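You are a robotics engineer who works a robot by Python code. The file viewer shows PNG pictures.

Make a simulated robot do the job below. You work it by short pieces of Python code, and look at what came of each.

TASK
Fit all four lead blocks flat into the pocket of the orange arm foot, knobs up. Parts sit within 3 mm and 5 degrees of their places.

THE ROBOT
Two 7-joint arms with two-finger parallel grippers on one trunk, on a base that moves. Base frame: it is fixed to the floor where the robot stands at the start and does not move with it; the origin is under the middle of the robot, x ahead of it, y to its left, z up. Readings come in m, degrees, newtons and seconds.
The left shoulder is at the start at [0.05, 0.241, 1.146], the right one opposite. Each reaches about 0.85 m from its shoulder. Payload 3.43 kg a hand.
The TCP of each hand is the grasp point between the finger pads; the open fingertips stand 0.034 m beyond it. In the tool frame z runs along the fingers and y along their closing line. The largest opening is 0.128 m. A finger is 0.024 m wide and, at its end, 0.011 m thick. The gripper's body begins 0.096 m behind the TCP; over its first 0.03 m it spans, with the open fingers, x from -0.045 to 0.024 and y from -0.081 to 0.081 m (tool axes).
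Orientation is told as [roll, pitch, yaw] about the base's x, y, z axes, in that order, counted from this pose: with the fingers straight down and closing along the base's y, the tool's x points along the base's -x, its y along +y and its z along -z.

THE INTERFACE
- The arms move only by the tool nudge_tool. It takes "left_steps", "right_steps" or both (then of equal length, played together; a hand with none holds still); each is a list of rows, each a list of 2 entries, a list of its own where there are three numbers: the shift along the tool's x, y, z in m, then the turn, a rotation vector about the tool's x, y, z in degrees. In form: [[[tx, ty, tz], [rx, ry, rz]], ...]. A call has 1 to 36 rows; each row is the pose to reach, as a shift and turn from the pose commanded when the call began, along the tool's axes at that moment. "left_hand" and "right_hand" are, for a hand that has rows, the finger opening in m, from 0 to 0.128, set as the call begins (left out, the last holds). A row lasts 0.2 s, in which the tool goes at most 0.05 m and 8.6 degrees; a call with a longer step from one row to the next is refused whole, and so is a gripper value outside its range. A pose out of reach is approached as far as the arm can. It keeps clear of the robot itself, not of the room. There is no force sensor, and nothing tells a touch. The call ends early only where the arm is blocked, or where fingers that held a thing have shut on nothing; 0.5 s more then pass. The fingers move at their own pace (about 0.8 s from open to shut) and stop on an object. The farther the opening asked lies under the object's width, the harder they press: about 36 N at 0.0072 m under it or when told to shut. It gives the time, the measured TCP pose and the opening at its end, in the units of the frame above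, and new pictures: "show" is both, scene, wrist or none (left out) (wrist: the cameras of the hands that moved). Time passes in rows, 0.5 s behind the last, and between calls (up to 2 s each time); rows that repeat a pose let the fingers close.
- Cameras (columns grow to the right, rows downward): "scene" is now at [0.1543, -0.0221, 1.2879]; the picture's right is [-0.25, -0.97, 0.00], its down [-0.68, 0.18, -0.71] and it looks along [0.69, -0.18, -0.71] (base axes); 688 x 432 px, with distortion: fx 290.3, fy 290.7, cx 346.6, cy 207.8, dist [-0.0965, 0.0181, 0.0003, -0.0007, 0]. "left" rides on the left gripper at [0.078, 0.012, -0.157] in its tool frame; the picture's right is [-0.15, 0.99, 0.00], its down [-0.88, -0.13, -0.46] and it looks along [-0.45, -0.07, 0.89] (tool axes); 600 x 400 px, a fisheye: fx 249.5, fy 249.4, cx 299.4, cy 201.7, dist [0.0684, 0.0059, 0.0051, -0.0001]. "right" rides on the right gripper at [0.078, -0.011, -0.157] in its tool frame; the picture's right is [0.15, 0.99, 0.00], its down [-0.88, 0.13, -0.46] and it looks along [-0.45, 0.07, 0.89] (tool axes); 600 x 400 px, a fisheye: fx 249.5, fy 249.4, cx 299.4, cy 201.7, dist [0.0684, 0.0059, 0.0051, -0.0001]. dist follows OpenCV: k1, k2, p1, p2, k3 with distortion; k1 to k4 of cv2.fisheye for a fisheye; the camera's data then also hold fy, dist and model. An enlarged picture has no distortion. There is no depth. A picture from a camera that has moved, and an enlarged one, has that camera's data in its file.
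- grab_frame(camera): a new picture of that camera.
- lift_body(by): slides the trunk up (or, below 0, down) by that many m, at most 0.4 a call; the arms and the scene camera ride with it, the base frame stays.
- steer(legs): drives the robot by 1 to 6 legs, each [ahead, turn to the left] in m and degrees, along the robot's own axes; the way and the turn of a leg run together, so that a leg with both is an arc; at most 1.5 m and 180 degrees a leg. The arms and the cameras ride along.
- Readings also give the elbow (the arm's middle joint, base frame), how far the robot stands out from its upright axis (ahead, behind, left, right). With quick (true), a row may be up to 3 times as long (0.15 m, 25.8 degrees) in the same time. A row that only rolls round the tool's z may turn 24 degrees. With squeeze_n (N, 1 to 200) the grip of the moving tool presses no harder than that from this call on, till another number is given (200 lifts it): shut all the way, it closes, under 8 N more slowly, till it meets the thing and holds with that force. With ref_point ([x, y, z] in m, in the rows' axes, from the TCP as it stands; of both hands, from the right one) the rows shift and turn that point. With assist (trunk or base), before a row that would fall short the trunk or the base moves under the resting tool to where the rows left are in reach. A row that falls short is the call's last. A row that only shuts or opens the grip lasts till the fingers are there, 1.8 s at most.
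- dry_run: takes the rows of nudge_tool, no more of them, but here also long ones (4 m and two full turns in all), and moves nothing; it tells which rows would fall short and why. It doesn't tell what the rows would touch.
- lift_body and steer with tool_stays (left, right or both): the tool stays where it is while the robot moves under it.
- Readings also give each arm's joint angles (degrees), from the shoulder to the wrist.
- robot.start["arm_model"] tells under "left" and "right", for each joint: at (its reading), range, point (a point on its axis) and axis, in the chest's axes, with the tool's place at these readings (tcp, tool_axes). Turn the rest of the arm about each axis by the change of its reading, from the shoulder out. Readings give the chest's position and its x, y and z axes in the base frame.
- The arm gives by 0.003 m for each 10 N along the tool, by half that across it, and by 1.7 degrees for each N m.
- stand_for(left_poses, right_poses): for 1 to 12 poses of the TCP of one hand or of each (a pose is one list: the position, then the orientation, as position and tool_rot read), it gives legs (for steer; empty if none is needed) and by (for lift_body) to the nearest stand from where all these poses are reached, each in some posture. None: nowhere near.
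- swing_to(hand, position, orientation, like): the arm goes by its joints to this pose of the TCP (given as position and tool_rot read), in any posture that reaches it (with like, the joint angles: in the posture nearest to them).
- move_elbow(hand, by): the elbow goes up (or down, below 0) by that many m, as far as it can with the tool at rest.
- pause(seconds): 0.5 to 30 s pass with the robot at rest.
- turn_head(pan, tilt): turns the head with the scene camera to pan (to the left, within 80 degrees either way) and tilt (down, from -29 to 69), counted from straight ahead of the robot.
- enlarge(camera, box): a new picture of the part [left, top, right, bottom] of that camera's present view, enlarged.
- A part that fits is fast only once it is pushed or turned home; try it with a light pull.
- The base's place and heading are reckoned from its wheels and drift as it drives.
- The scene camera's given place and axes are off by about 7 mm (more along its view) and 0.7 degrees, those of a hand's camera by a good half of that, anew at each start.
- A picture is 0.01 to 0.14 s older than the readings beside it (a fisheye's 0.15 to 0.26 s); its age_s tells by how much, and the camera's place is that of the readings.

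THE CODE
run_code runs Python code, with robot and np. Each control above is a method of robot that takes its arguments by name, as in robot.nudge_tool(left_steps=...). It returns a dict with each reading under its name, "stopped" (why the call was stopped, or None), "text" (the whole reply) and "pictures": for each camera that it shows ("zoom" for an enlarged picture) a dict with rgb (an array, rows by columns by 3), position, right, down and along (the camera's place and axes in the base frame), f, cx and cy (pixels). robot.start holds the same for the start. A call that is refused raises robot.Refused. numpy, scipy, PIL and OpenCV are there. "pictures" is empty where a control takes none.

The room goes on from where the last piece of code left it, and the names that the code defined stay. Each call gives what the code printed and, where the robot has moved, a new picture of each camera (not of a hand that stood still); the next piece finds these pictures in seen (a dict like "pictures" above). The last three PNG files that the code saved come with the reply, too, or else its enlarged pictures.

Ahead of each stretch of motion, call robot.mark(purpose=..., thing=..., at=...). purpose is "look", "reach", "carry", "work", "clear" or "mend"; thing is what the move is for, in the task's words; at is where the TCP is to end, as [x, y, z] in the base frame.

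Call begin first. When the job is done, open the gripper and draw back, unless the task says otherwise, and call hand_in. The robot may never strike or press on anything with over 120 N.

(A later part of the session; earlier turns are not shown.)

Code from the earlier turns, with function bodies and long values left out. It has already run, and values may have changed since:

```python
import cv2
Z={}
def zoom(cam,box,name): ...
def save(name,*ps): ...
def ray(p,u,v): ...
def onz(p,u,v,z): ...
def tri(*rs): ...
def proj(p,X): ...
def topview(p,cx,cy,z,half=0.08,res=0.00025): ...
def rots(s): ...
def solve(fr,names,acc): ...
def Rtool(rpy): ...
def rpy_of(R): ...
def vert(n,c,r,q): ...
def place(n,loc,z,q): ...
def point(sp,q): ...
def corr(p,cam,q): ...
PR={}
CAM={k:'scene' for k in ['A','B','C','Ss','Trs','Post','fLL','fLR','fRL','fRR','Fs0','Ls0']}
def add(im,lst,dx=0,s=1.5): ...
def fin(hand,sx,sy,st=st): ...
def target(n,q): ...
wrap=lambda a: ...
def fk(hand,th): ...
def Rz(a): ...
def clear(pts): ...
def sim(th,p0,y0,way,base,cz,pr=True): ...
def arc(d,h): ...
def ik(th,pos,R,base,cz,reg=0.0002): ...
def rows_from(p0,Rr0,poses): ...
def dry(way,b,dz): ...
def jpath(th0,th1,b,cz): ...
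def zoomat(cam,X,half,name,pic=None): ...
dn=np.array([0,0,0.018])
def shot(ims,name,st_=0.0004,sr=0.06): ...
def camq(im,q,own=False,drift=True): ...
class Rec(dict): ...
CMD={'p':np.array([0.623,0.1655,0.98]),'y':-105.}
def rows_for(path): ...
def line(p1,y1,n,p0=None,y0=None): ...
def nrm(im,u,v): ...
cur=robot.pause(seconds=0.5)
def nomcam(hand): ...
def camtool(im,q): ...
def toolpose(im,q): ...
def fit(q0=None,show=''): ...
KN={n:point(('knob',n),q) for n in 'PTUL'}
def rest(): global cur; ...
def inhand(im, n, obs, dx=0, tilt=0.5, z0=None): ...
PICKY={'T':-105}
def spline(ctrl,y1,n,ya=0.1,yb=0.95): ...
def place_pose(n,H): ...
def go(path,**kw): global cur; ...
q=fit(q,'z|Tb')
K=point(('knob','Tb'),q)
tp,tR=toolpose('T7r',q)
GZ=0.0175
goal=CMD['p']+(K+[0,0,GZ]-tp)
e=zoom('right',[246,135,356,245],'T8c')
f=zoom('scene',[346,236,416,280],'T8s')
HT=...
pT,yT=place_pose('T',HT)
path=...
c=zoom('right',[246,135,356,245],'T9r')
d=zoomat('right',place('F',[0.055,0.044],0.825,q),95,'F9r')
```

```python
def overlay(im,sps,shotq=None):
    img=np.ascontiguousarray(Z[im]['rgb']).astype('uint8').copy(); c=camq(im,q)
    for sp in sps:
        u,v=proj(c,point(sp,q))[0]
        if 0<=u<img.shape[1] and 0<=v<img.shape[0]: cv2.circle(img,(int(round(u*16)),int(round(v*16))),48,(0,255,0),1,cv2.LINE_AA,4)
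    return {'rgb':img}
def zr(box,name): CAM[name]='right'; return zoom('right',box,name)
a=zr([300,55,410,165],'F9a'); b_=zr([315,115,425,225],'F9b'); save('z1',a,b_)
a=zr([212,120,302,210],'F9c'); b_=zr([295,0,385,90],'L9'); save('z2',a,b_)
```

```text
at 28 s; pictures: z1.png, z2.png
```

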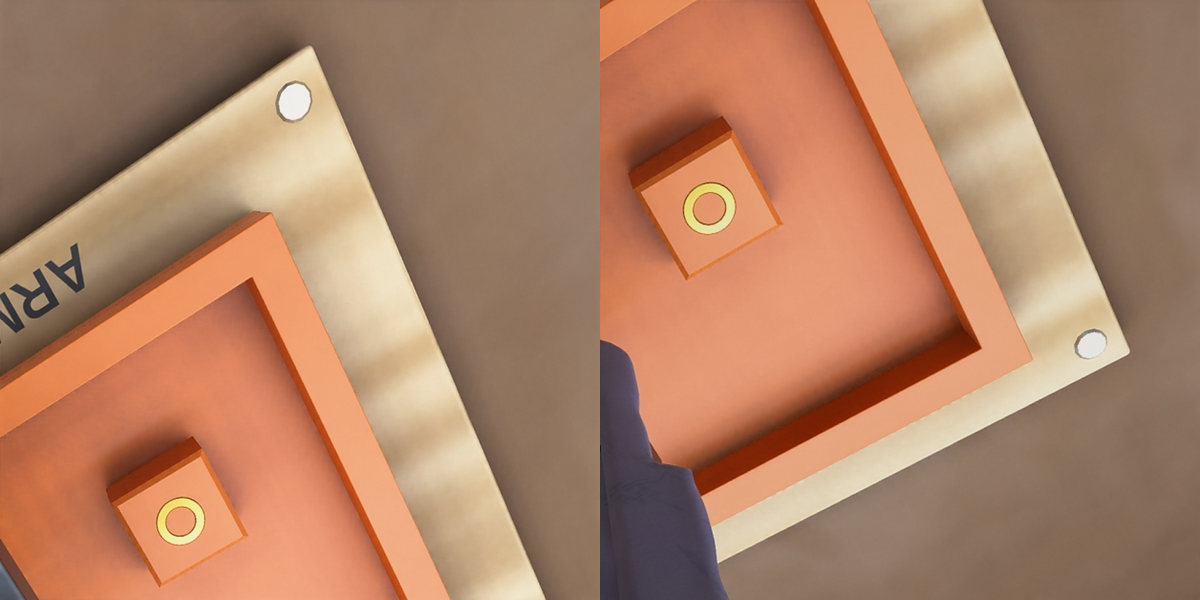

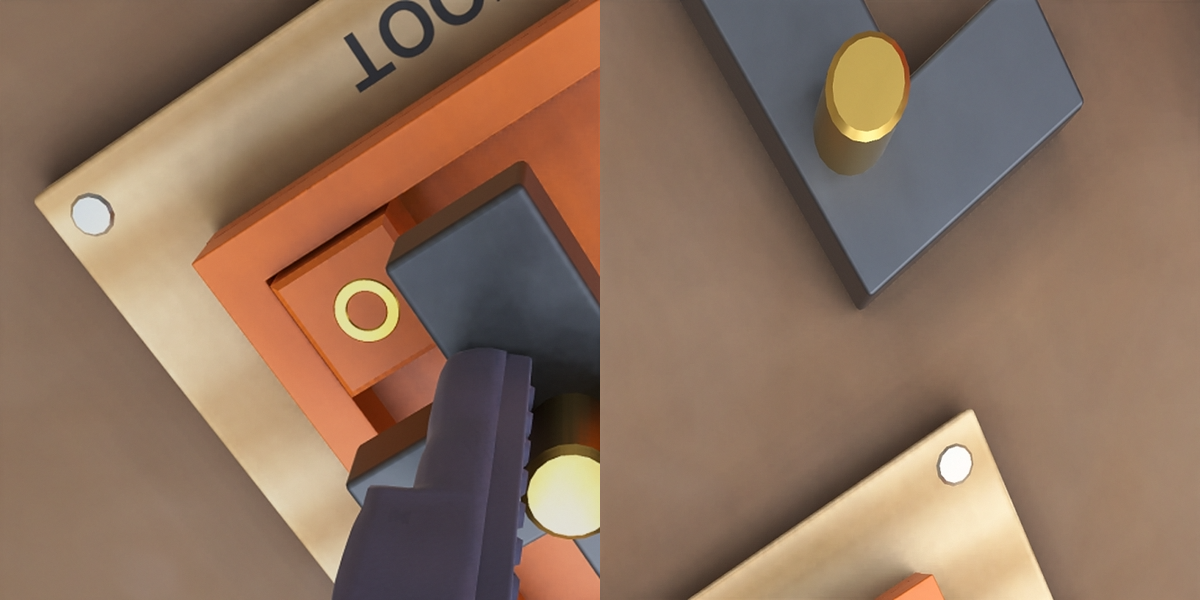

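```python
shot(['T9r','F9r','F9a','F9b','F9c','L9'],'_9r',0.0008,0.12)
PR.update(s7x=(0.664,1),s7y=(-0.608,1))
add('F9a',[(('screw','s4'),294,101),(('out',0,0),273,213),(('in',0,0),252,277),(('boss',1,1),181,521)])
add('F9b',[(('screw','s6'),1091,344),(('out',0,1),1032,359),(('in',0,1),982,349),(('floor',0,1),963,331),(('boss',1,1),709,208)],600)
add('F9c',[(('screw','s5'),92,215),(('out',1,0),192,263),(('in',1,0),265,281),(('boss',4,0),366,310)])
add('T9r',[(('screw','s7'),248,565),(('out',1,1),274,541),(('in',1,1),285,496),(('floor',1,1),288,468),(('boss',1,1),493,77)])
add('L9',[(('knob','L'),868,82),(('top','L',2,3),869,297),(('top','L',0,3),1084,102),(('bot','L',2,3),860,310)],600)
q=fit(q,'right|z|p|g|h|k|F|L|e|w')
tp,tR=toolpose('F9r',q); pT,yT=place_pose('T',HT)
print(tp,rpy_of(tR),'want',pT,yT,'delta',pT-tp)
```

```text
rms 0.57 2
priors off []
rightt0 0.0017~0.0003 | rightr0 0.0850~0.1036 | rightt1 -0.0036~0.0006 | rightr1 -0.0879~0.0865 | rightt2 -0.0004~0.0008 | rightr2 0.0880~0.0714 | p 0.0220~0.0000 | g 0.0009~0.0000 | zt 0.7994~0.0009 | h 0.0132~0.0001 | k 0.0182~0.0002 | e 0.0002~0.0001 | w 0.0081~0.0001 | zr 0.8243~0.0010 | zf 0.8141~0.0011 | zb 0.8277~0.0010 | zs 0.8083~0.0010 | Lx 0.4671~0.0007 | Ly -0.3899~0.0008 | La -3.2172~0.2187 | Lkc 0.0328~0.0002 | Lkr 0.0435~0.0002 | Fx 0.5782~0.0007 | Fy -0.4648~0.0008 | Fa -9.2669~0.1070
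[ 0.599  -0.5454  0.8975] [ -0.0084  -0.1092 -49.4328] want [ 0.5984 -0.5488  0.8629] -49.39424768163539 delta [-0.0006 -0.0034 -0.0346]
at 28 s; pictures: none, as the robot has not moved
```

```python
goal=CMD['p']+(pT-tp)+[0,0,0.016]
go(line(goal,CMD['y']+wrap(yT-rpy_of(tR)[2]),4)); rest()
a=zr([246,135,356,245],'T10'); b_=zr([300,85,420,205],'F10'); save('z1',a,b_)
```

```text
stopped None t 28.9 cmd [ 0.5968 -0.5495  0.8814] -49.43 meas [0.5971, -0.549, 0.8794] [-0.1, -0.1, -49.6] gap 0.0125 [89.4, 123.4, -95.4, 77.8, -88.6, 84.4, -145.3]
rest [0.5973, -0.5488, 0.8797] [-0.1, -0.1, -49.4] 0.0125
at 29 s; pictures: scene, right, z1.png
```

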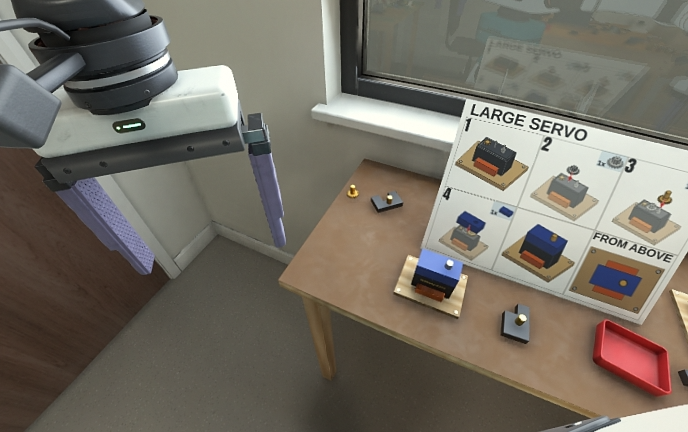

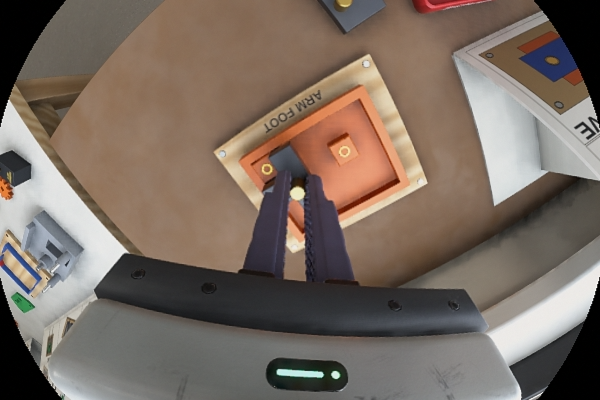

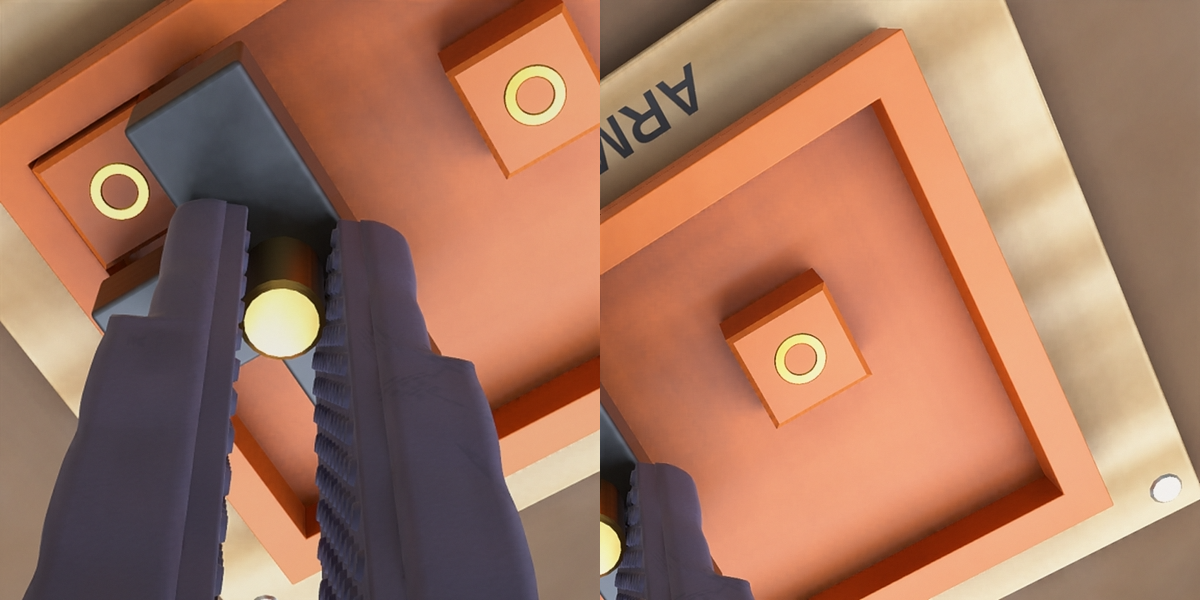

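```python
shot(['T10','F10'],'_10r',0.0008,0.12)
add('T10',[(('in',1,0),27,164),(('boss',4,0),119,191),(('boss',1,1),535,95),(('in',1,1),306,538),(('out',1,1),294,586)])
add('F10',[(('out',0,0),903,29),(('in',0,0),879,98),(('boss',1,1),801,358),(('in',0,1),1063,494),(('out',0,1),1113,505),(('screw','s6'),1166,489)],600)
q=fit(q,'z|F')
HT=inhand('T10','T',[(('knob',),282,323),(('top',0,2),239,62),(('top',0,1),124,133),(('top',1,0),92,316),(('bot',0,2),241,40)],z0=0.018)
tp,tR=toolpose('F10',q); pT,yT=place_pose('T',HT)
print(tp,rpy_of(tR),'want',pT,yT,'delta',pT-tp)
```

```text
rms 0.56 1
priors off []
zt 0.7993~0.0009 | zr 0.8243~0.0009 | zf 0.8140~0.0010 | zb 0.8276~0.0010 | zs 0.8082~0.0009 | Fx 0.5784~0.0006 | Fy -0.4649~0.0006 | Fa -9.2527~0.0934
in hand (yaw-0 base axes) [ -0.0008   0.0001  -0.018  130.1976   0.0975  -0.0554] res [ 0.1  0.2 -0.7 -0.3  0.7 -0.2 -0.2  0.   0.1  0.4  0.2 -0.1  0. ]
[ 0.598  -0.5499  0.8792] [ -0.0562  -0.0575 -49.473 ] want [ 0.5986 -0.549   0.8633] -49.450367403247824 delta [ 0.0006  0.0009 -0.0159]
at 29 s; pictures: none, as the robot has not moved
```

```python
d_=pT-tp; g1=CMD['p']+[d_[0],d_[1],-0.001]; g2=CMD['p']+d_
go([(g1,CMD['y'])]+line(g2,CMD['y'],5,p0=g1)); rest()
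a=zr([246,135,356,245],'T11'); b_=zr([305,85,425,205],'F11'); save('z1',a,b_)
```

```text
stopped None t 30.9 cmd [ 0.5974 -0.5486  0.8655] -49.43 meas [0.5983, -0.5471, 0.8645] [-0.1, -0.1, -49.4] gap 0.0125 [90.4, 123.0, -98.0, 77.6, -88.7, 82.5, -145.1]
rest [0.5983, -0.5472, 0.8645] [-0.1, -0.1, -49.4] 0.0125
at 31 s; pictures: scene, right, z1.png
```

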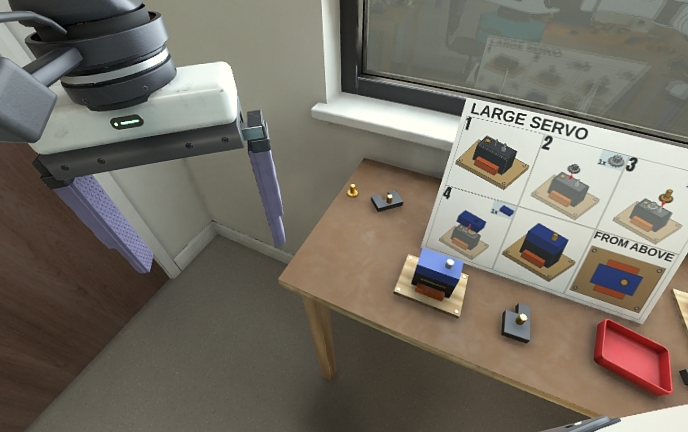

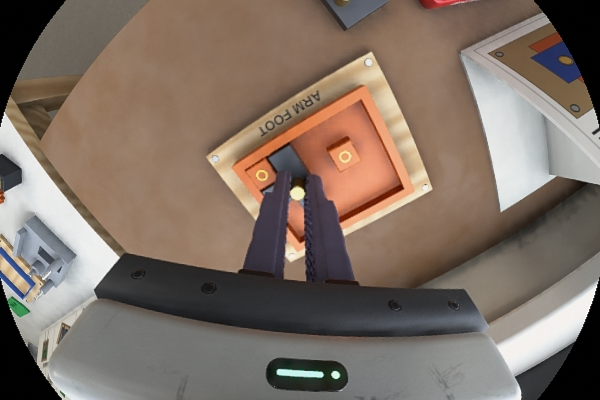

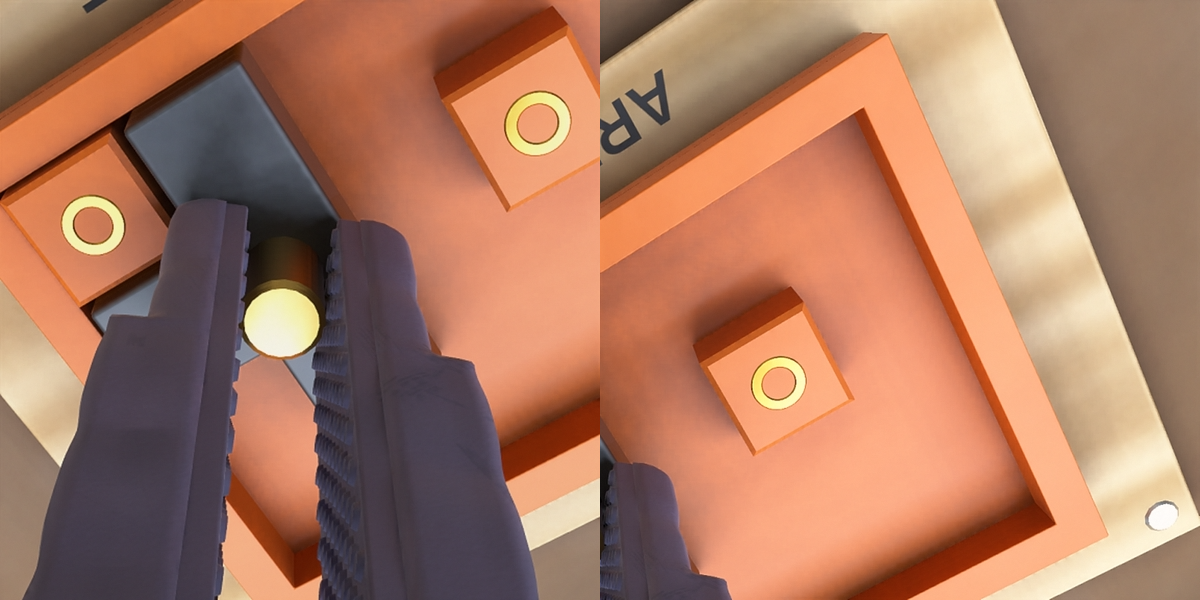

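```python
shot(['T11','F11'],'_11r',0.0008,0.12)
add('T11',[(('boss',4,0),93,225),(('boss',1,1),538,123),(('in',1,1),294,588)])
add('F11',[(('out',0,0),887,34),(('in',0,0),863,107),(('boss',1,1),779,383),(('in',0,1),1056,524),(('out',0,1),1108,537),(('screw','s6'),1162,516)],600)
q=fit(q,'z|F')
tp,tR=toolpose('F11',q); pT,yT=place_pose('T',HT)
print(tp,rpy_of(tR),'want',pT,yT,'delta',pT-tp)
```

```text
rms 0.56 1
priors off []
zt 0.7994~0.0009 | zr 0.8242~0.0009 | zf 0.8139~0.0010 | zb 0.8275~0.0009 | zs 0.8082~0.0009 | Fx 0.5787~0.0005 | Fy -0.4647~0.0006 | Fa -9.2278~0.0871
[ 0.5999 -0.5479  0.8633] [ -0.1171  -0.1812 -49.4599] want [ 0.5989 -0.5488  0.8632] -49.42543750710017 delta [-0.001  -0.0009 -0.    ]
at 31 s; pictures: none, as the robot has not moved
```

```python
go([(CMD['p']+[-0.0008,-0.0007,0],CMD['y'])])
robot.mark(purpose='clear',thing='T-shaped lead block',at=[float(CMD['p'][0]),float(CMD['p'][1]),0.92])
go([(CMD['p'],CMD['y'])],right_hand=0.03)
go(line(CMD['p']+[0,0,0.055],CMD['y'],4)); rest()
a=zr([246,110,356,220],'T12'); b_=zr([295,75,415,195],'F12'); save('z1',a,b_)
save('z2',zr([285,0,385,100],'L12'))
```

```text
stopped None t 31.9 cmd [ 0.5966 -0.5493  0.8655] -49.43 meas [0.5977, -0.5475, 0.8649] [-0.1, -0.1, -49.4] gap 0.0125 [90.4, 123.2, -98.0, 77.7, -88.6, 82.5, -145.2]
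stopped None t 32.7 cmd [ 0.5966 -0.5493  0.8655] -49.43 meas [0.5974, -0.5475, 0.8645] [0.0, -0.1, -49.4] gap 0.0306 [90.4, 123.2, -98.1, 77.6, -88.5, 82.4, -145.3]
stopped None t 33.9 cmd [ 0.5966 -0.5493  0.9205] -49.43 meas [0.5952, -0.5487, 0.921] [0.1, 0.1, -49.6] gap 0.0306 [88.5, 123.8, -87.9, 78.2, -89.3, 91.0, -145.2]
rest [0.5952, -0.5488, 0.9208] [-0.1, 0.1, -49.4] 0.0306
at 34 s; pictures: scene, right, z1.png, z2.png
```

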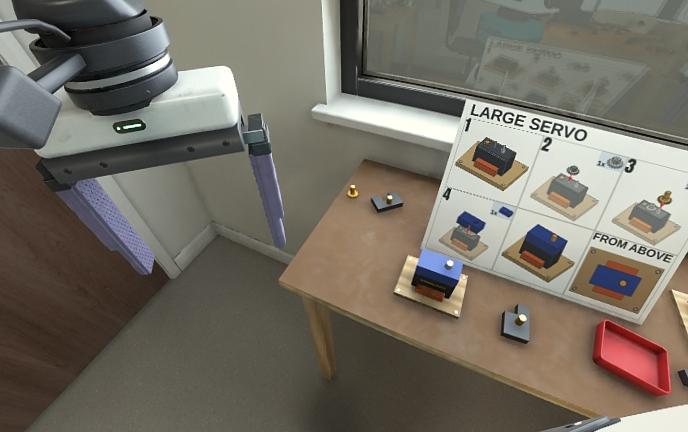

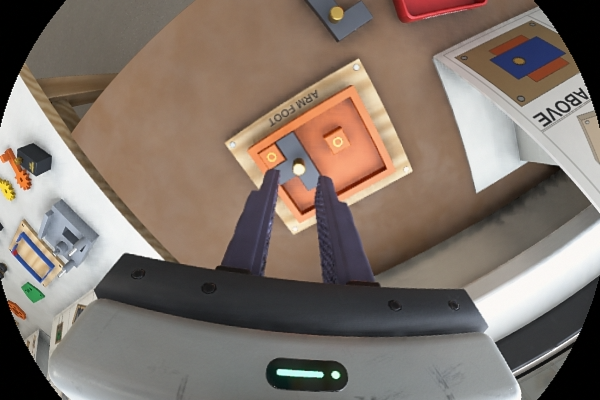

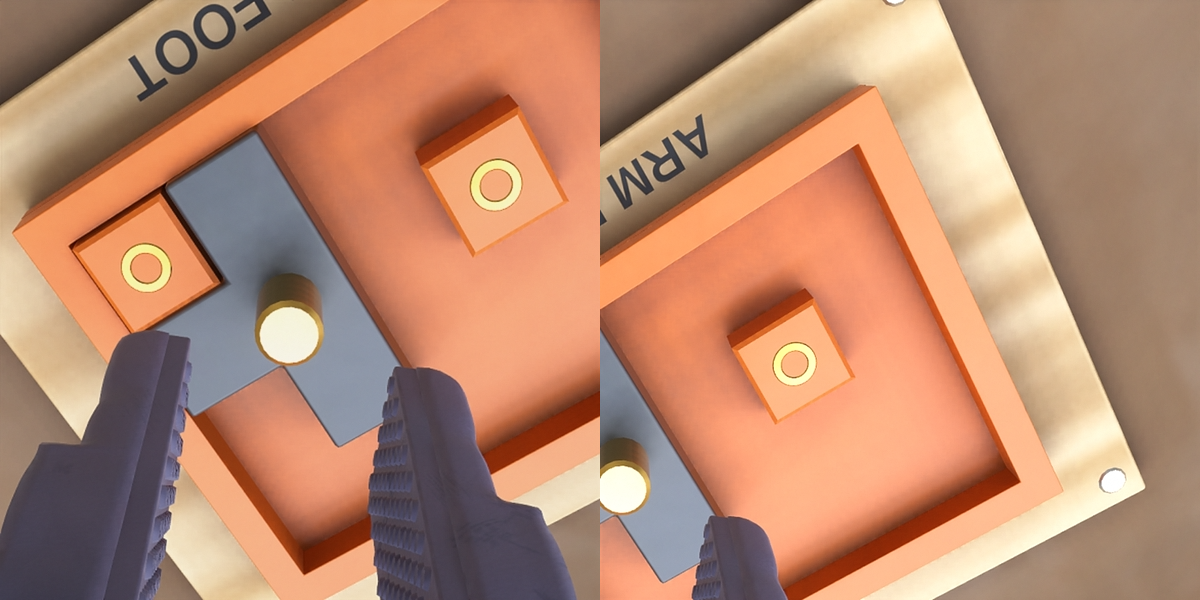

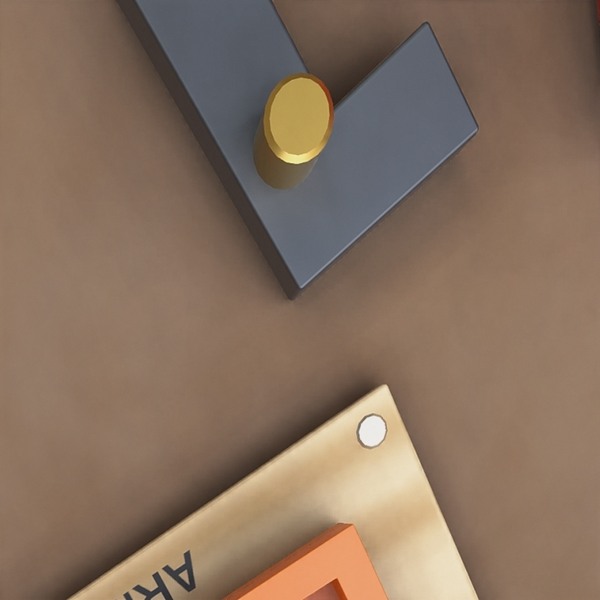

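```python
_point0=point
def point(sp,q):
    X=_point0(sp,q)
    if sp[0] in('top','bot','knob') and sp[1].endswith('p'): X=X+[0,0,q['zf']+q[sp[1]+'z']-q['zt']]
    return X
def placed(n):
    t,a=target(n,q); o=t-place('X',[q[n+'kc'],q[n+'kr']],0,dict(Xx=0,Xy=0,Xa=a))
    PR.update({n+'px':(o[0],1),n+'py':(o[1],1),n+'pa':(a,100),n+'pz':(0,0.0002)})
def report(n):
    t,a=target(n,q); d=Rz(-q['Fa'])@(point(('knob',n+'p'),q)-t); print(n,'off (far,left,up) mm',(d*1000).round(2),'deg',round(wrap(q[n+'pa']-a),2))
placed('T'); shot(['T12','F12','L12'],'_12r',0.0008,0.12)
add('T12',[(('boss',4,0),146,267),(('boss',1,1),496,184),(('in',1,1),304,575),(('in',1,0),69,246),(('out',1,0),12,232),(('knob','Tp'),289,335),(('top','Tp',0,2),255,132),(('top','Tp',0,1),168,188),(('top','Tp',1,1),230,284),(('top','Tp',2,1),284,366),(('top','Tp',3,1),338,448),(('top','Tp',2,0),194,417)])
add('F12',[(('out',0,0),876,86),(('in',0,0),858,143),(('boss',1,1),794,364),(('in',0,1),1020,482),(('out',0,1),1063,491),(('screw','s6'),1112,480)],600)
add('L12',[(('knob','L'),299,115),(('top','L',2,3),301,290),(('top','L',0,3),480,128),(('top','L',0,2),429,21),(('screw','s4'),372,430),(('out',0,0),354,524)])
q=fit(q,'z|F|L'); report('T')
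PB=[np.array(x) for x in([0.604,-0.362,0.80],[0.6715,0.054,0.80],[0.753,-0.388,1.063],[0.821,0.031,1.063])]
PP=np.array([(1-b_)*((1-a)*PB[0]+a*PB[1])+b_*((1-a)*PB[2]+a*PB[3]) for a in np.linspace(0,1,80) for b_ in np.linspace(0,1,60)])
from scipy.spatial import cKDTree
KT=cKDTree(PP)
ang=np.linspace(0,2*np.pi,24,endpoint=False)
GP=np.array([[x,y,z] for x in(-0.045,0.026) for y in np.linspace(-0.088,0.088,9) for z in(-0.09,-0.12,-0.15)]+[[0.055*np.cos(a),0.055*np.sin(a),z] for a in ang for z in(-0.17,-0.21,-0.25)]+[[0.095+0.03*np.cos(a),-0.012+0.03*np.sin(a),z] for a in ang for z in(-0.145,-0.2)]+[[0.046*np.cos(a),0.046*np.sin(a),0.05] for a in ang])
def check(path):
    th=np.array(cur['right_joint angles']); bb=(cur['chest position'][0],cur['chest position'][1],30.8); out=[]
    for p,y in path:
        R=Rtool([0,0,y]); th,e,pts=ik(th,p,R,bb,cur['chest position'][2])
        out.append(np.r_[p,y,KT.query(GP@R.T+p)[0].min(),clear(pts),e,th[3],th[6]])
    print(np.array(out).round(3)); print(robot.dry_run(right_steps=rows_for(path))['text'])
K=point(('knob','U'),q)
path=spline([[0.57,-0.42,0.935],[0.575,-0.2,0.95],[0.61,0.05,0.96],[0.68,0.145,0.95],[K[0],K[1],0.92],[K[0],K[1],0.875]],-88,26)
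check(path)
```

```text
rms 0.55 1
priors off []
zt 0.7995~0.0009 | zr 0.8243~0.0009 | zf 0.8139~0.0010 | zb 0.8275~0.0009 | zs 0.8082~0.0009 | Lx 0.4673~0.0005 | Ly -0.3896~0.0006 | La -3.1811~0.1931 | Lkc 0.0328~0.0002 | Lkr 0.0435~0.0002 | Fx 0.5784~0.0005 | Fy -0.4646~0.0005 | Fa -9.2473~0.0802
T off (far,left,up) mm [-0.39  0.16 -0.01] deg -0.2
max step 0.0428 1.98
[[   0.596   -0.546    0.921  -49.428    0.112    0.242    0.      79.255 -144.748]
 [   0.594   -0.536    0.922  -49.428    0.106    0.237    0.      82.119 -142.79 ]
 [   0.591   -0.52     0.924  -49.496    0.097    0.23     0.      86.605 -139.544]
 [   0.587   -0.497    0.926  -50.19     0.087    0.222    0.      92.417 -134.492]
 [   0.583   -0.467    0.929  -51.631    0.07     0.214    0.      99.22  -127.503]
 [   0.579   -0.431    0.932  -53.596    0.046    0.208    0.     106.656 -118.707]
 [   0.576   -0.39     0.936  -55.579    0.029    0.208    0.     114.161 -108.594]
 [   0.575   -0.347    0.939  -57.563    0.032    0.214    0.     120.624  -97.951]
 [   0.575   -0.304    0.942  -59.546    0.039    0.221    0.     125.858  -86.861]
 [   0.577   -0.261    0.945  -61.529    0.045    0.228    0.     129.767  -75.394]
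 [   0.579   -0.219    0.948  -63.513    0.05     0.232    0.     132.252  -63.777]
 [   0.583   -0.176    0.95   -65.496    0.054    0.237    0.     133.248  -52.394]
 [   0.587   -0.134    0.952  -67.48     0.057    0.24     0.     132.696  -41.762]
 [   0.592   -0.091    0.954  -69.463    0.06     0.242    0.     130.584  -32.411]
 [   0.599   -0.049    0.955  -71.446    0.061    0.225    0.     126.959  -24.743]
 [   0.607   -0.007    0.956  -73.43     0.06     0.206    0.     121.876  -18.986]
 [   0.619    0.034    0.957  -75.413    0.056    0.194    0.     115.321  -15.285]
 [   0.636    0.074    0.955  -77.396    0.047    0.188    0.     107.12   -13.919]
 [   0.661    0.108    0.951  -79.38     0.042    0.187    0.      97.031  -15.439]
 [   0.696    0.129    0.943  -81.363    0.041    0.182    0.      85.834  -19.744]
 [   0.729    0.137    0.933  -83.347    0.045    0.159    0.      75.968  -24.38 ]
 [   0.755    0.139    0.919  -85.33     0.055    0.139    0.      68.092  -27.836]
 [   0.771    0.139    0.903  -86.954    0.057    0.123    0.      62.919  -29.745]
 [   0.777    0.139    0.888  -87.831    0.056    0.113    0.      60.599  -30.405]
 [   0.778    0.139    0.878  -88.       0.054    0.108    0.      59.933  -30.64 ]
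 [   0.778    0.139    0.875  -88.       0.054    0.106    0.      59.827  -30.694]]
every row is in reach
at 34 s; pictures: scene
```

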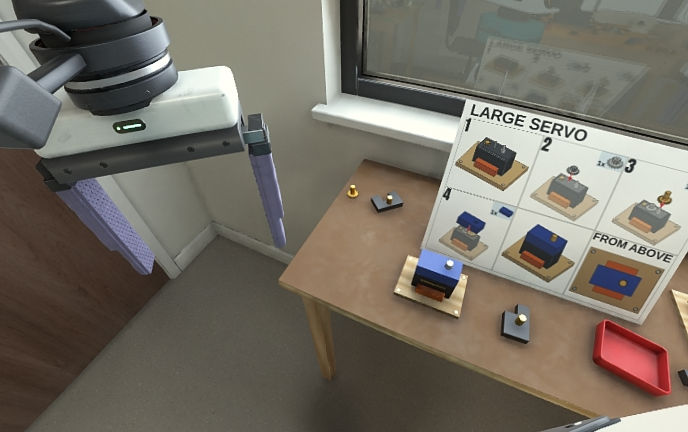

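```python
robot.mark(purpose='reach',thing='U-shaped lead block',at=[float(K[0]),float(K[1]),float(K[2]+GZ)])
go(path); rest()
c=zoomat('right',K-dn,50,'U13'); d=zoomat('scene',K,20,'U13s'); save('z1',c,d)
```

```text
stopped None t 40.0 cmd [0.7784 0.1391 0.875 ] -88.0 meas [0.7784, 0.1396, 0.8766] [0.2, 0.0, -87.8] gap 0.0306 [83.2, 29.3, -83.0, 60.2, -97.1, 90.1, -30.8]
rest [0.7781, 0.1397, 0.8765] [0.2, 0.0, -87.8] 0.0306
at 41 s; pictures: scene, right, z1.png
```

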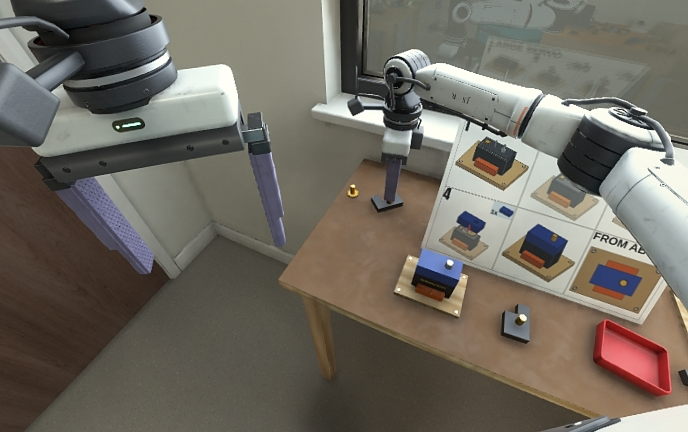

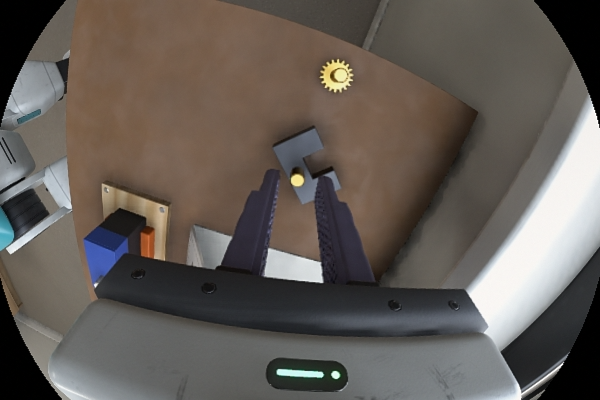

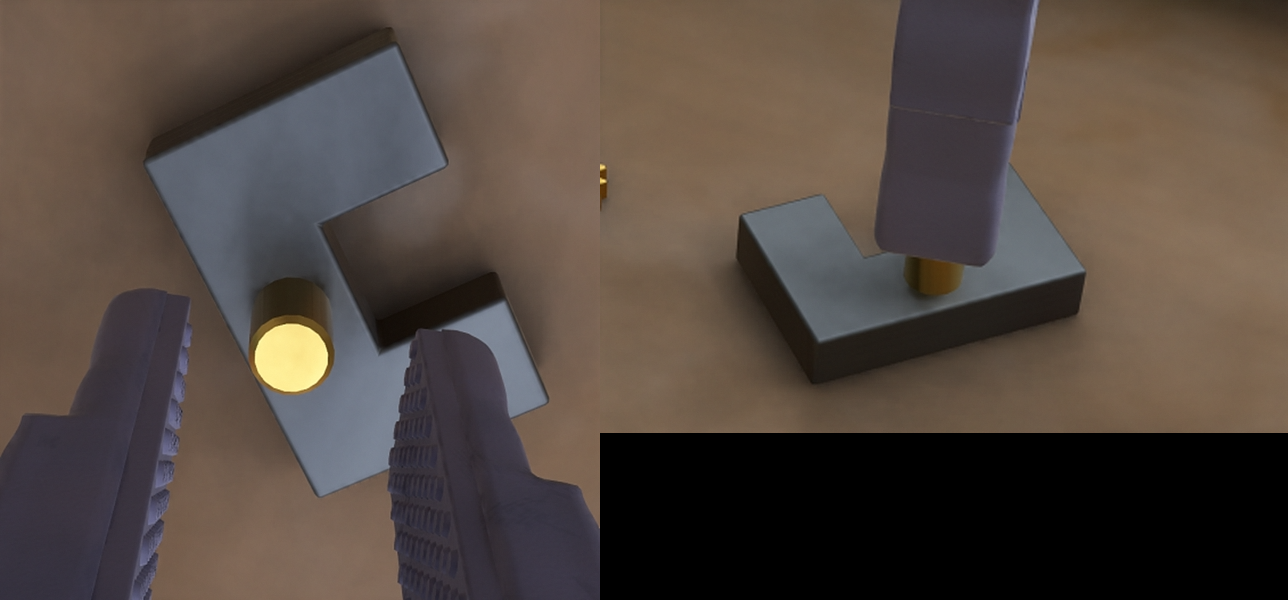

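```python
shot(['U13'],'_13r',0.0008,0.12)
add('U13',[(('knob','U'),291,357),(('top','U',0,2),396,42),(('top','U',0,0),143,163),(('top','U',3,0),318,498),(('top','U',3,2),550,402),(('top','U',2,2),505,300),(('top','U',1,2),449,165),(('top','U',1,1),319,224),(('top','U',2,1),380,355),(('bot','U',2,2),497,271)])
q=fit(q,'z|U'); K=point(('knob','U'),q)
tp,tR=toolpose('U13',q); print(tp,rpy_of(tR),'knob in tool',tR.T@(K-tp))
goal=CMD['p']+(K+[0,0,GZ]-tp); print(goal)
assert np.linalg.norm(goal[:2]-CMD['p'][:2])<0.004 and 0.846<goal[2]<0.852
go(line(goal,CMD['y'],4))
go([(goal,CMD['y'])],right_hand=0.0); rest()
c=zr([250,125,360,235],'U14'); d=zoomat('scene',K,20,'U14s'); save('z1',c,d)
```

```text
rms 0.55 1
priors off []
zt 0.7997~0.0009 | zr 0.8245~0.0009 | zf 0.8142~0.0010 | zb 0.8277~0.0009 | zs 0.8085~0.0009 | Ux 0.7501~0.0004 | Uy 0.1592~0.0005 | Ua 35.5825~0.0876 | Ukc 0.0328~0.0002 | Ukr 0.0109~0.0001
[0.7783 0.1379 0.8757] [  0.1557   0.0845 -87.7685] knob in tool [ 0.0009 -0.0003  0.0447]
[0.7782 0.1401 0.8478]
stopped None t 41.6 cmd [0.7782 0.1401 0.8478] -88.0 meas [0.777, 0.1407, 0.847] [0.1, -0.1, -87.8] gap 0.0306 [80.6, 28.6, -83.8, 59.0, -98.0, 87.2, -31.2]
stopped None t 42.4 cmd [0.7782 0.1401 0.8478] -88.0 meas [0.7772, 0.1408, 0.8472] [0.1, -0.1, -87.8] gap 0.0124 [80.6, 28.6, -83.8, 58.9, -98.0, 87.2, -31.2]
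rest [0.7772, 0.1408, 0.8471] [0.1, -0.1, -87.8] 0.0124
at 43 s; pictures: scene, right, z1.png
```

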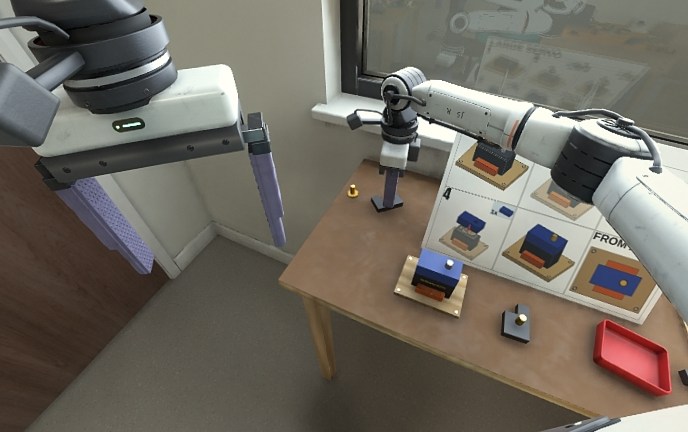

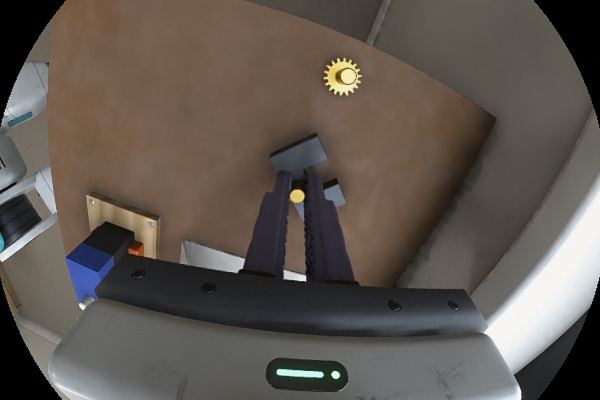

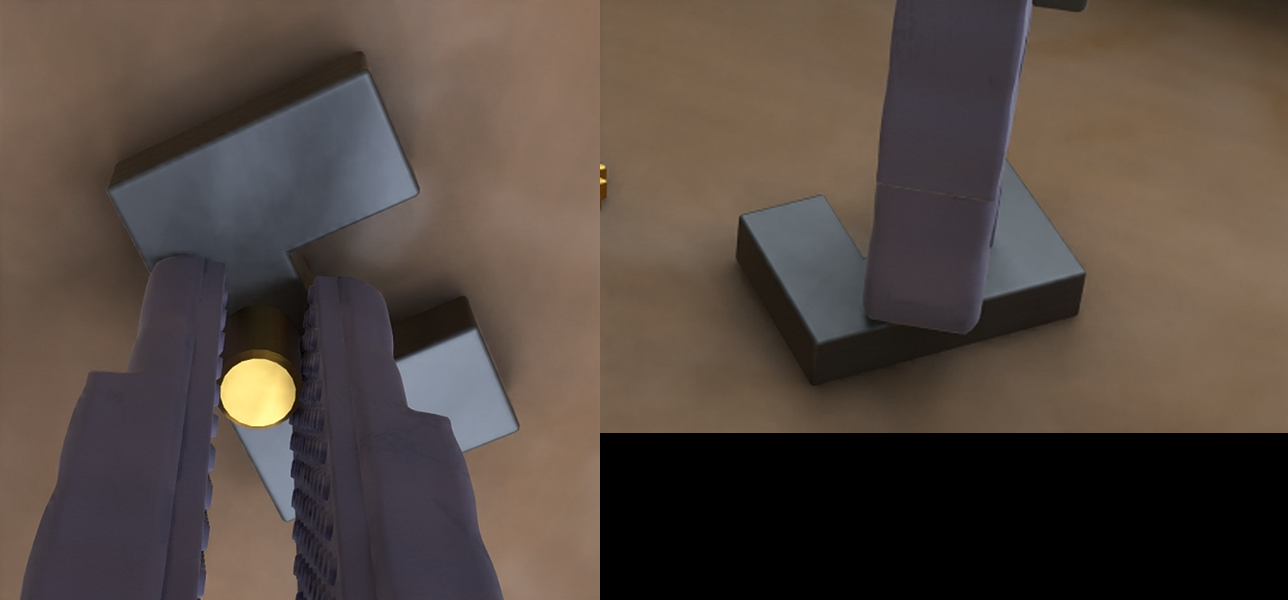

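```python
PICKY['U']=-88
HU=inhand('U14','U',[(('knob',),258,392),(('top',0,2),367,70),(('top',0,0),106,190),(('top',1,2),421,193),(('top',1,1),286,251),(('top',2,2),474,327),(('top',3,2),521,430),(('top',3,0),285,523),(('bot',2,2),466,295)],z0=0.0165)
pU,yU=place_pose('U',HU); yU-=360; print(pU,yU)
path=spline([[0.778,0.14,0.90],[0.70,0.15,0.945],[0.61,0.09,0.965],[0.58,-0.1,0.955],[0.555,-0.33,0.935],[0.575,-0.47,0.93],[pU[0],pU[1],0.925],[pU[0],pU[1],0.9]],yU,36,0.11,0.97)
check(path)
```

```text
in hand (yaw-0 base axes) [  0.0003  -0.      -0.0159 123.1824   0.1288   0.0244] res [-0.4 -0.1  0.  -0.6  0.6 -0.3 -1.   0.4  0.1  1.   1.8 -0.5 -0.7 -0.   0.3 -0.2 -0.8  0.3  0.3  0.   0.6]
[ 0.6417 -0.5531  0.8614] -312.43305122153754
max step 0.0333 8.24
[[   0.778    0.14     0.85   -88.       0.052    0.097    0.      58.687  -31.235]
 [   0.778    0.14     0.856  -88.       0.053    0.099    0.      59.039  -31.058]
 [   0.777    0.14     0.865  -88.       0.054    0.104    0.      59.819  -30.609]
 [   0.773    0.141    0.878  -88.007    0.056    0.11     0.      61.349  -29.629]
 [   0.766    0.141    0.893  -89.29     0.058    0.121    0.      64.07   -26.504]
 [   0.753    0.142    0.908  -92.791    0.058    0.135    0.      68.312  -20.022]
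 [   0.733    0.141    0.923  -98.508    0.05     0.152    0.      74.056  -10.178]
 [   0.709    0.138    0.935 -106.297    0.039    0.172    0.      81.067    2.636]
 [   0.68     0.13     0.946 -114.535    0.048    0.184    0.      89.198   16.374]
 [   0.653    0.113    0.954 -122.772    0.052    0.183    0.      97.778   29.575]
 [   0.631    0.088    0.959 -131.01     0.057    0.184    0.     105.81    41.204]
 [   0.616    0.059    0.96  -139.248    0.064    0.187    0.     112.794   50.923]
 [   0.605    0.027    0.96  -147.485    0.068    0.194    0.     118.661   58.914]
 [   0.597   -0.005    0.959 -155.723    0.07     0.204    0.     123.562   65.469]
 [   0.591   -0.038    0.958 -163.961    0.07     0.218    0.     127.591   70.743]
 [   0.586   -0.071    0.956 -172.198    0.069    0.237    0.     130.782   74.837]
 [   0.581   -0.104    0.954 -180.436    0.067    0.25     0.     133.139   77.858]
 [   0.577   -0.137    0.951 -188.674    0.065    0.247    0.     134.648   79.951]
 [   0.573   -0.17     0.949 -196.912    0.063    0.245    0.     135.261   81.292]
 [   0.57    -0.203    0.946 -205.149    0.06     0.242    0.     134.938   82.11 ]
 [   0.567   -0.236    0.943 -213.387    0.056    0.239    0.     133.666   82.66 ]
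 [   0.564   -0.269    0.941 -221.625    0.052    0.235    0.     131.462   83.182]
 [   0.563   -0.302    0.938 -229.862    0.048    0.23     0.     128.35    83.862]
 [   0.563   -0.335    0.936 -238.1      0.042    0.225    0.     124.345   84.82 ]
 [   0.564   -0.368    0.934 -246.338    0.037    0.218    0.     119.431   86.13 ]
 [   0.568   -0.401    0.933 -254.575    0.039    0.213    0.     113.574   87.83 ]
 [   0.576   -0.434    0.931 -262.813    0.05     0.21     0.     106.74    89.932]
 [   0.586   -0.463    0.93  -271.051    0.06     0.21     0.      99.424   92.741]
 [   0.599   -0.488    0.928 -279.289    0.081    0.21     0.      92.267   96.38 ]
 [   0.611   -0.508    0.927 -287.526    0.098    0.211    0.      85.544  100.662]
 [   0.621   -0.525    0.924 -295.764    0.112    0.213    0.      79.466  105.505]
 [   0.63    -0.538    0.92  -303.23     0.124    0.215    0.      74.278  110.166]
 [   0.637   -0.547    0.914 -308.51     0.131    0.215    0.      70.364  113.373]
 [   0.641   -0.552    0.907 -311.573    0.127    0.214    0.      68.24   115.322]
 [   0.642   -0.553    0.902 -312.433    0.124    0.213    0.      67.685  115.891]
 [   0.642   -0.553    0.9   -312.433    0.124    0.212    0.      67.644  115.869]]
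every row is in reach
at 43 s; pictures: scene
```

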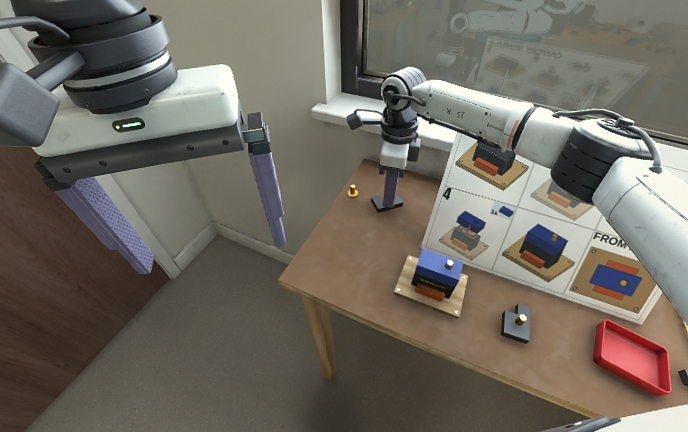

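```python
robot.mark(purpose='carry',thing='U-shaped lead block',at=[float(x) for x in pU])
go(path); rest()
c=zr([250,125,360,235],'U15'); d=zoomat('right',place('F',[0.055,0.044],0.825,q),90,'F15'); save('z1',c,d)
```

```text
stopped None t 50.4 cmd [ 0.6417 -0.5531  0.9   ] -312.43 meas [0.6429, -0.5532, 0.8988] [-0.2, 0.0, 47.8] gap 0.0124 [83.7, 114.8, -90.5, 67.6, -85.2, 85.1, 115.6]
rest [0.643, -0.553, 0.8989] [-0.2, 0.0, 47.8] 0.0124
at 51 s; pictures: scene, right, z1.png
```

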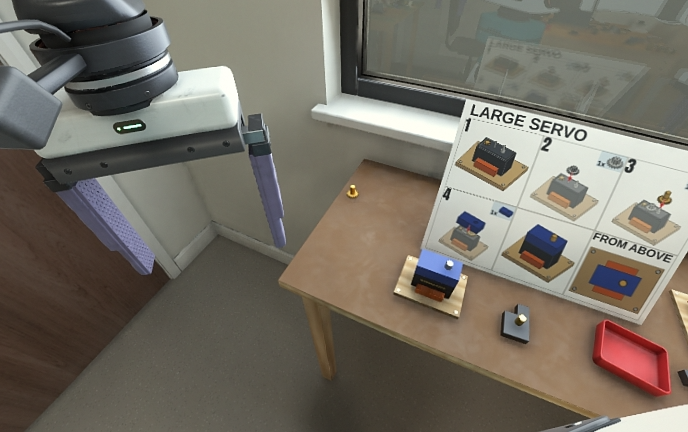

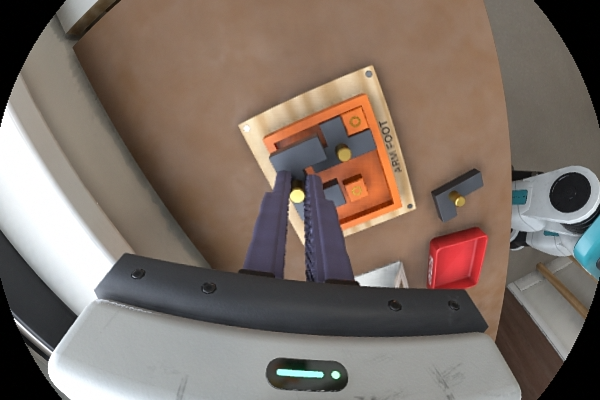

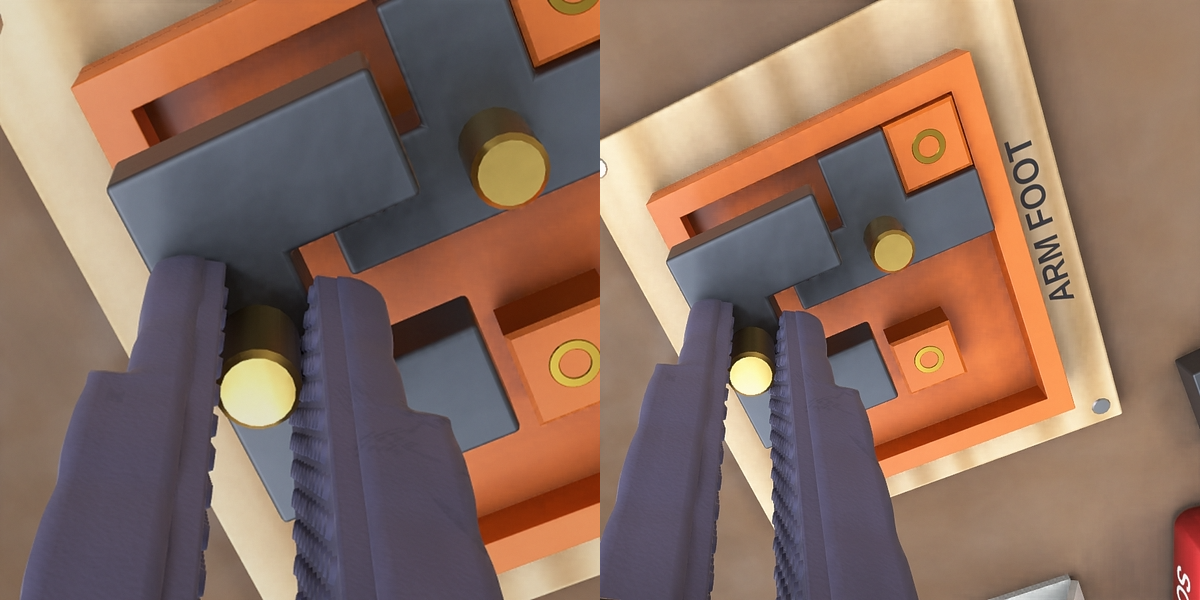

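```python
l15=zr([420,158,496,234],'L15')
shot(['U15','F15','L15'],'_15r',0.0008,0.12)
add('U15',[(('out',1,1),71,88),(('in',1,1),132,109),(('knob','Tp'),510,173),(('boss',1,1),575,363),(('top','Tp',2,1),428,125),(('top','Tp',3,2),353,274)])
add('F15',[(('out',1,0),970,53),(('in',1,0),951,91),(('boss',4,0),929,146),(('boss',1,1),929,360),(('in',0,0),1048,398),(('out',0,0),1074,408),(('screw','s4'),1101,406)],600,1.2)
q=fit(q,'z|F|right'); report('T')
UOBS=[(('knob',),258,393),(('top',0,2),367,70),(('top',0,0),106,190),(('top',1,2),420,193),(('top',1,1),286,251),(('top',2,2),474,327),(('top',3,2),520,430),(('top',3,0),285,523),(('bot',2,2),466,295)]
HU=inhand('U15','U',UOBS,z0=0.0162)
tp,tR=toolpose('F15',q); pU,yU=place_pose('U',HU)
print(tp,rpy_of(tR),'want',pU,yU,'delta',pU-tp)
assert np.linalg.norm((pU-tp)[:2])<0.005 and abs(wrap(yU-rpy_of(tR)[2]))<2
go(line(CMD['p']+(pU-tp)+[0,0,0.016],CMD['y']+wrap(yU-rpy_of(tR)[2]),4)); rest()
c=zr([250,125,360,235],'U16'); d=zr([295,88,435,228],'F16'); save('z1',c,d); save('z2',l15)
```

```text
rms 0.56 1
out U15 top (428, 125) [-2.3  0.9]
priors off []
rightt0 0.0016~0.0003 | rightr0 0.0787~0.0872 | rightt1 -0.0037~0.0005 | rightr1 -0.0428~0.0745 | rightt2 -0.0005~0.0008 | rightr2 0.0664~0.0604 | zt 0.7997~0.0009 | zr 0.8244~0.0009 | zf 0.8142~0.0009 | zb 0.8276~0.0009 | zs 0.8084~0.0009 | Fx 0.5785~0.0004 | Fy -0.4646~0.0004 | Fa -9.2463~0.0757
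T off (far,left,up) mm [-0.57  0.16  0.02] deg -0.27
in hand (yaw-0 base axes) [  0.0003  -0.      -0.0158 123.1815   0.2149  -0.0445] res [-0.5 -0.6 -0.1 -0.5  0.4 -0.1 -0.3  0.5 -0.1  1.1  1.7 -0.4 -0.1 -0.   0.1 -0.2 -1.   0.3  0.4 -0.1  0.4]
[ 0.6439 -0.5526  0.8984] [-0.1215 -0.0667 47.9555] want [ 0.6418 -0.5532  0.8613] 47.57217315182767 delta [-0.002  -0.0006 -0.0371]
stopped None t 52.2 cmd [ 0.6397 -0.5537  0.8789] -312.82 meas [0.6404, -0.5525, 0.8787] [0.2, -0.3, 47.4] gap 0.0124 [86.0, 114.8, -95.0, 67.4, -84.8, 82.7, 115.7]
rest [0.6402, -0.5526, 0.8788] [0.3, -0.4, 47.3] 0.0124
at 53 s; pictures: scene, right, z1.png, z2.png
```

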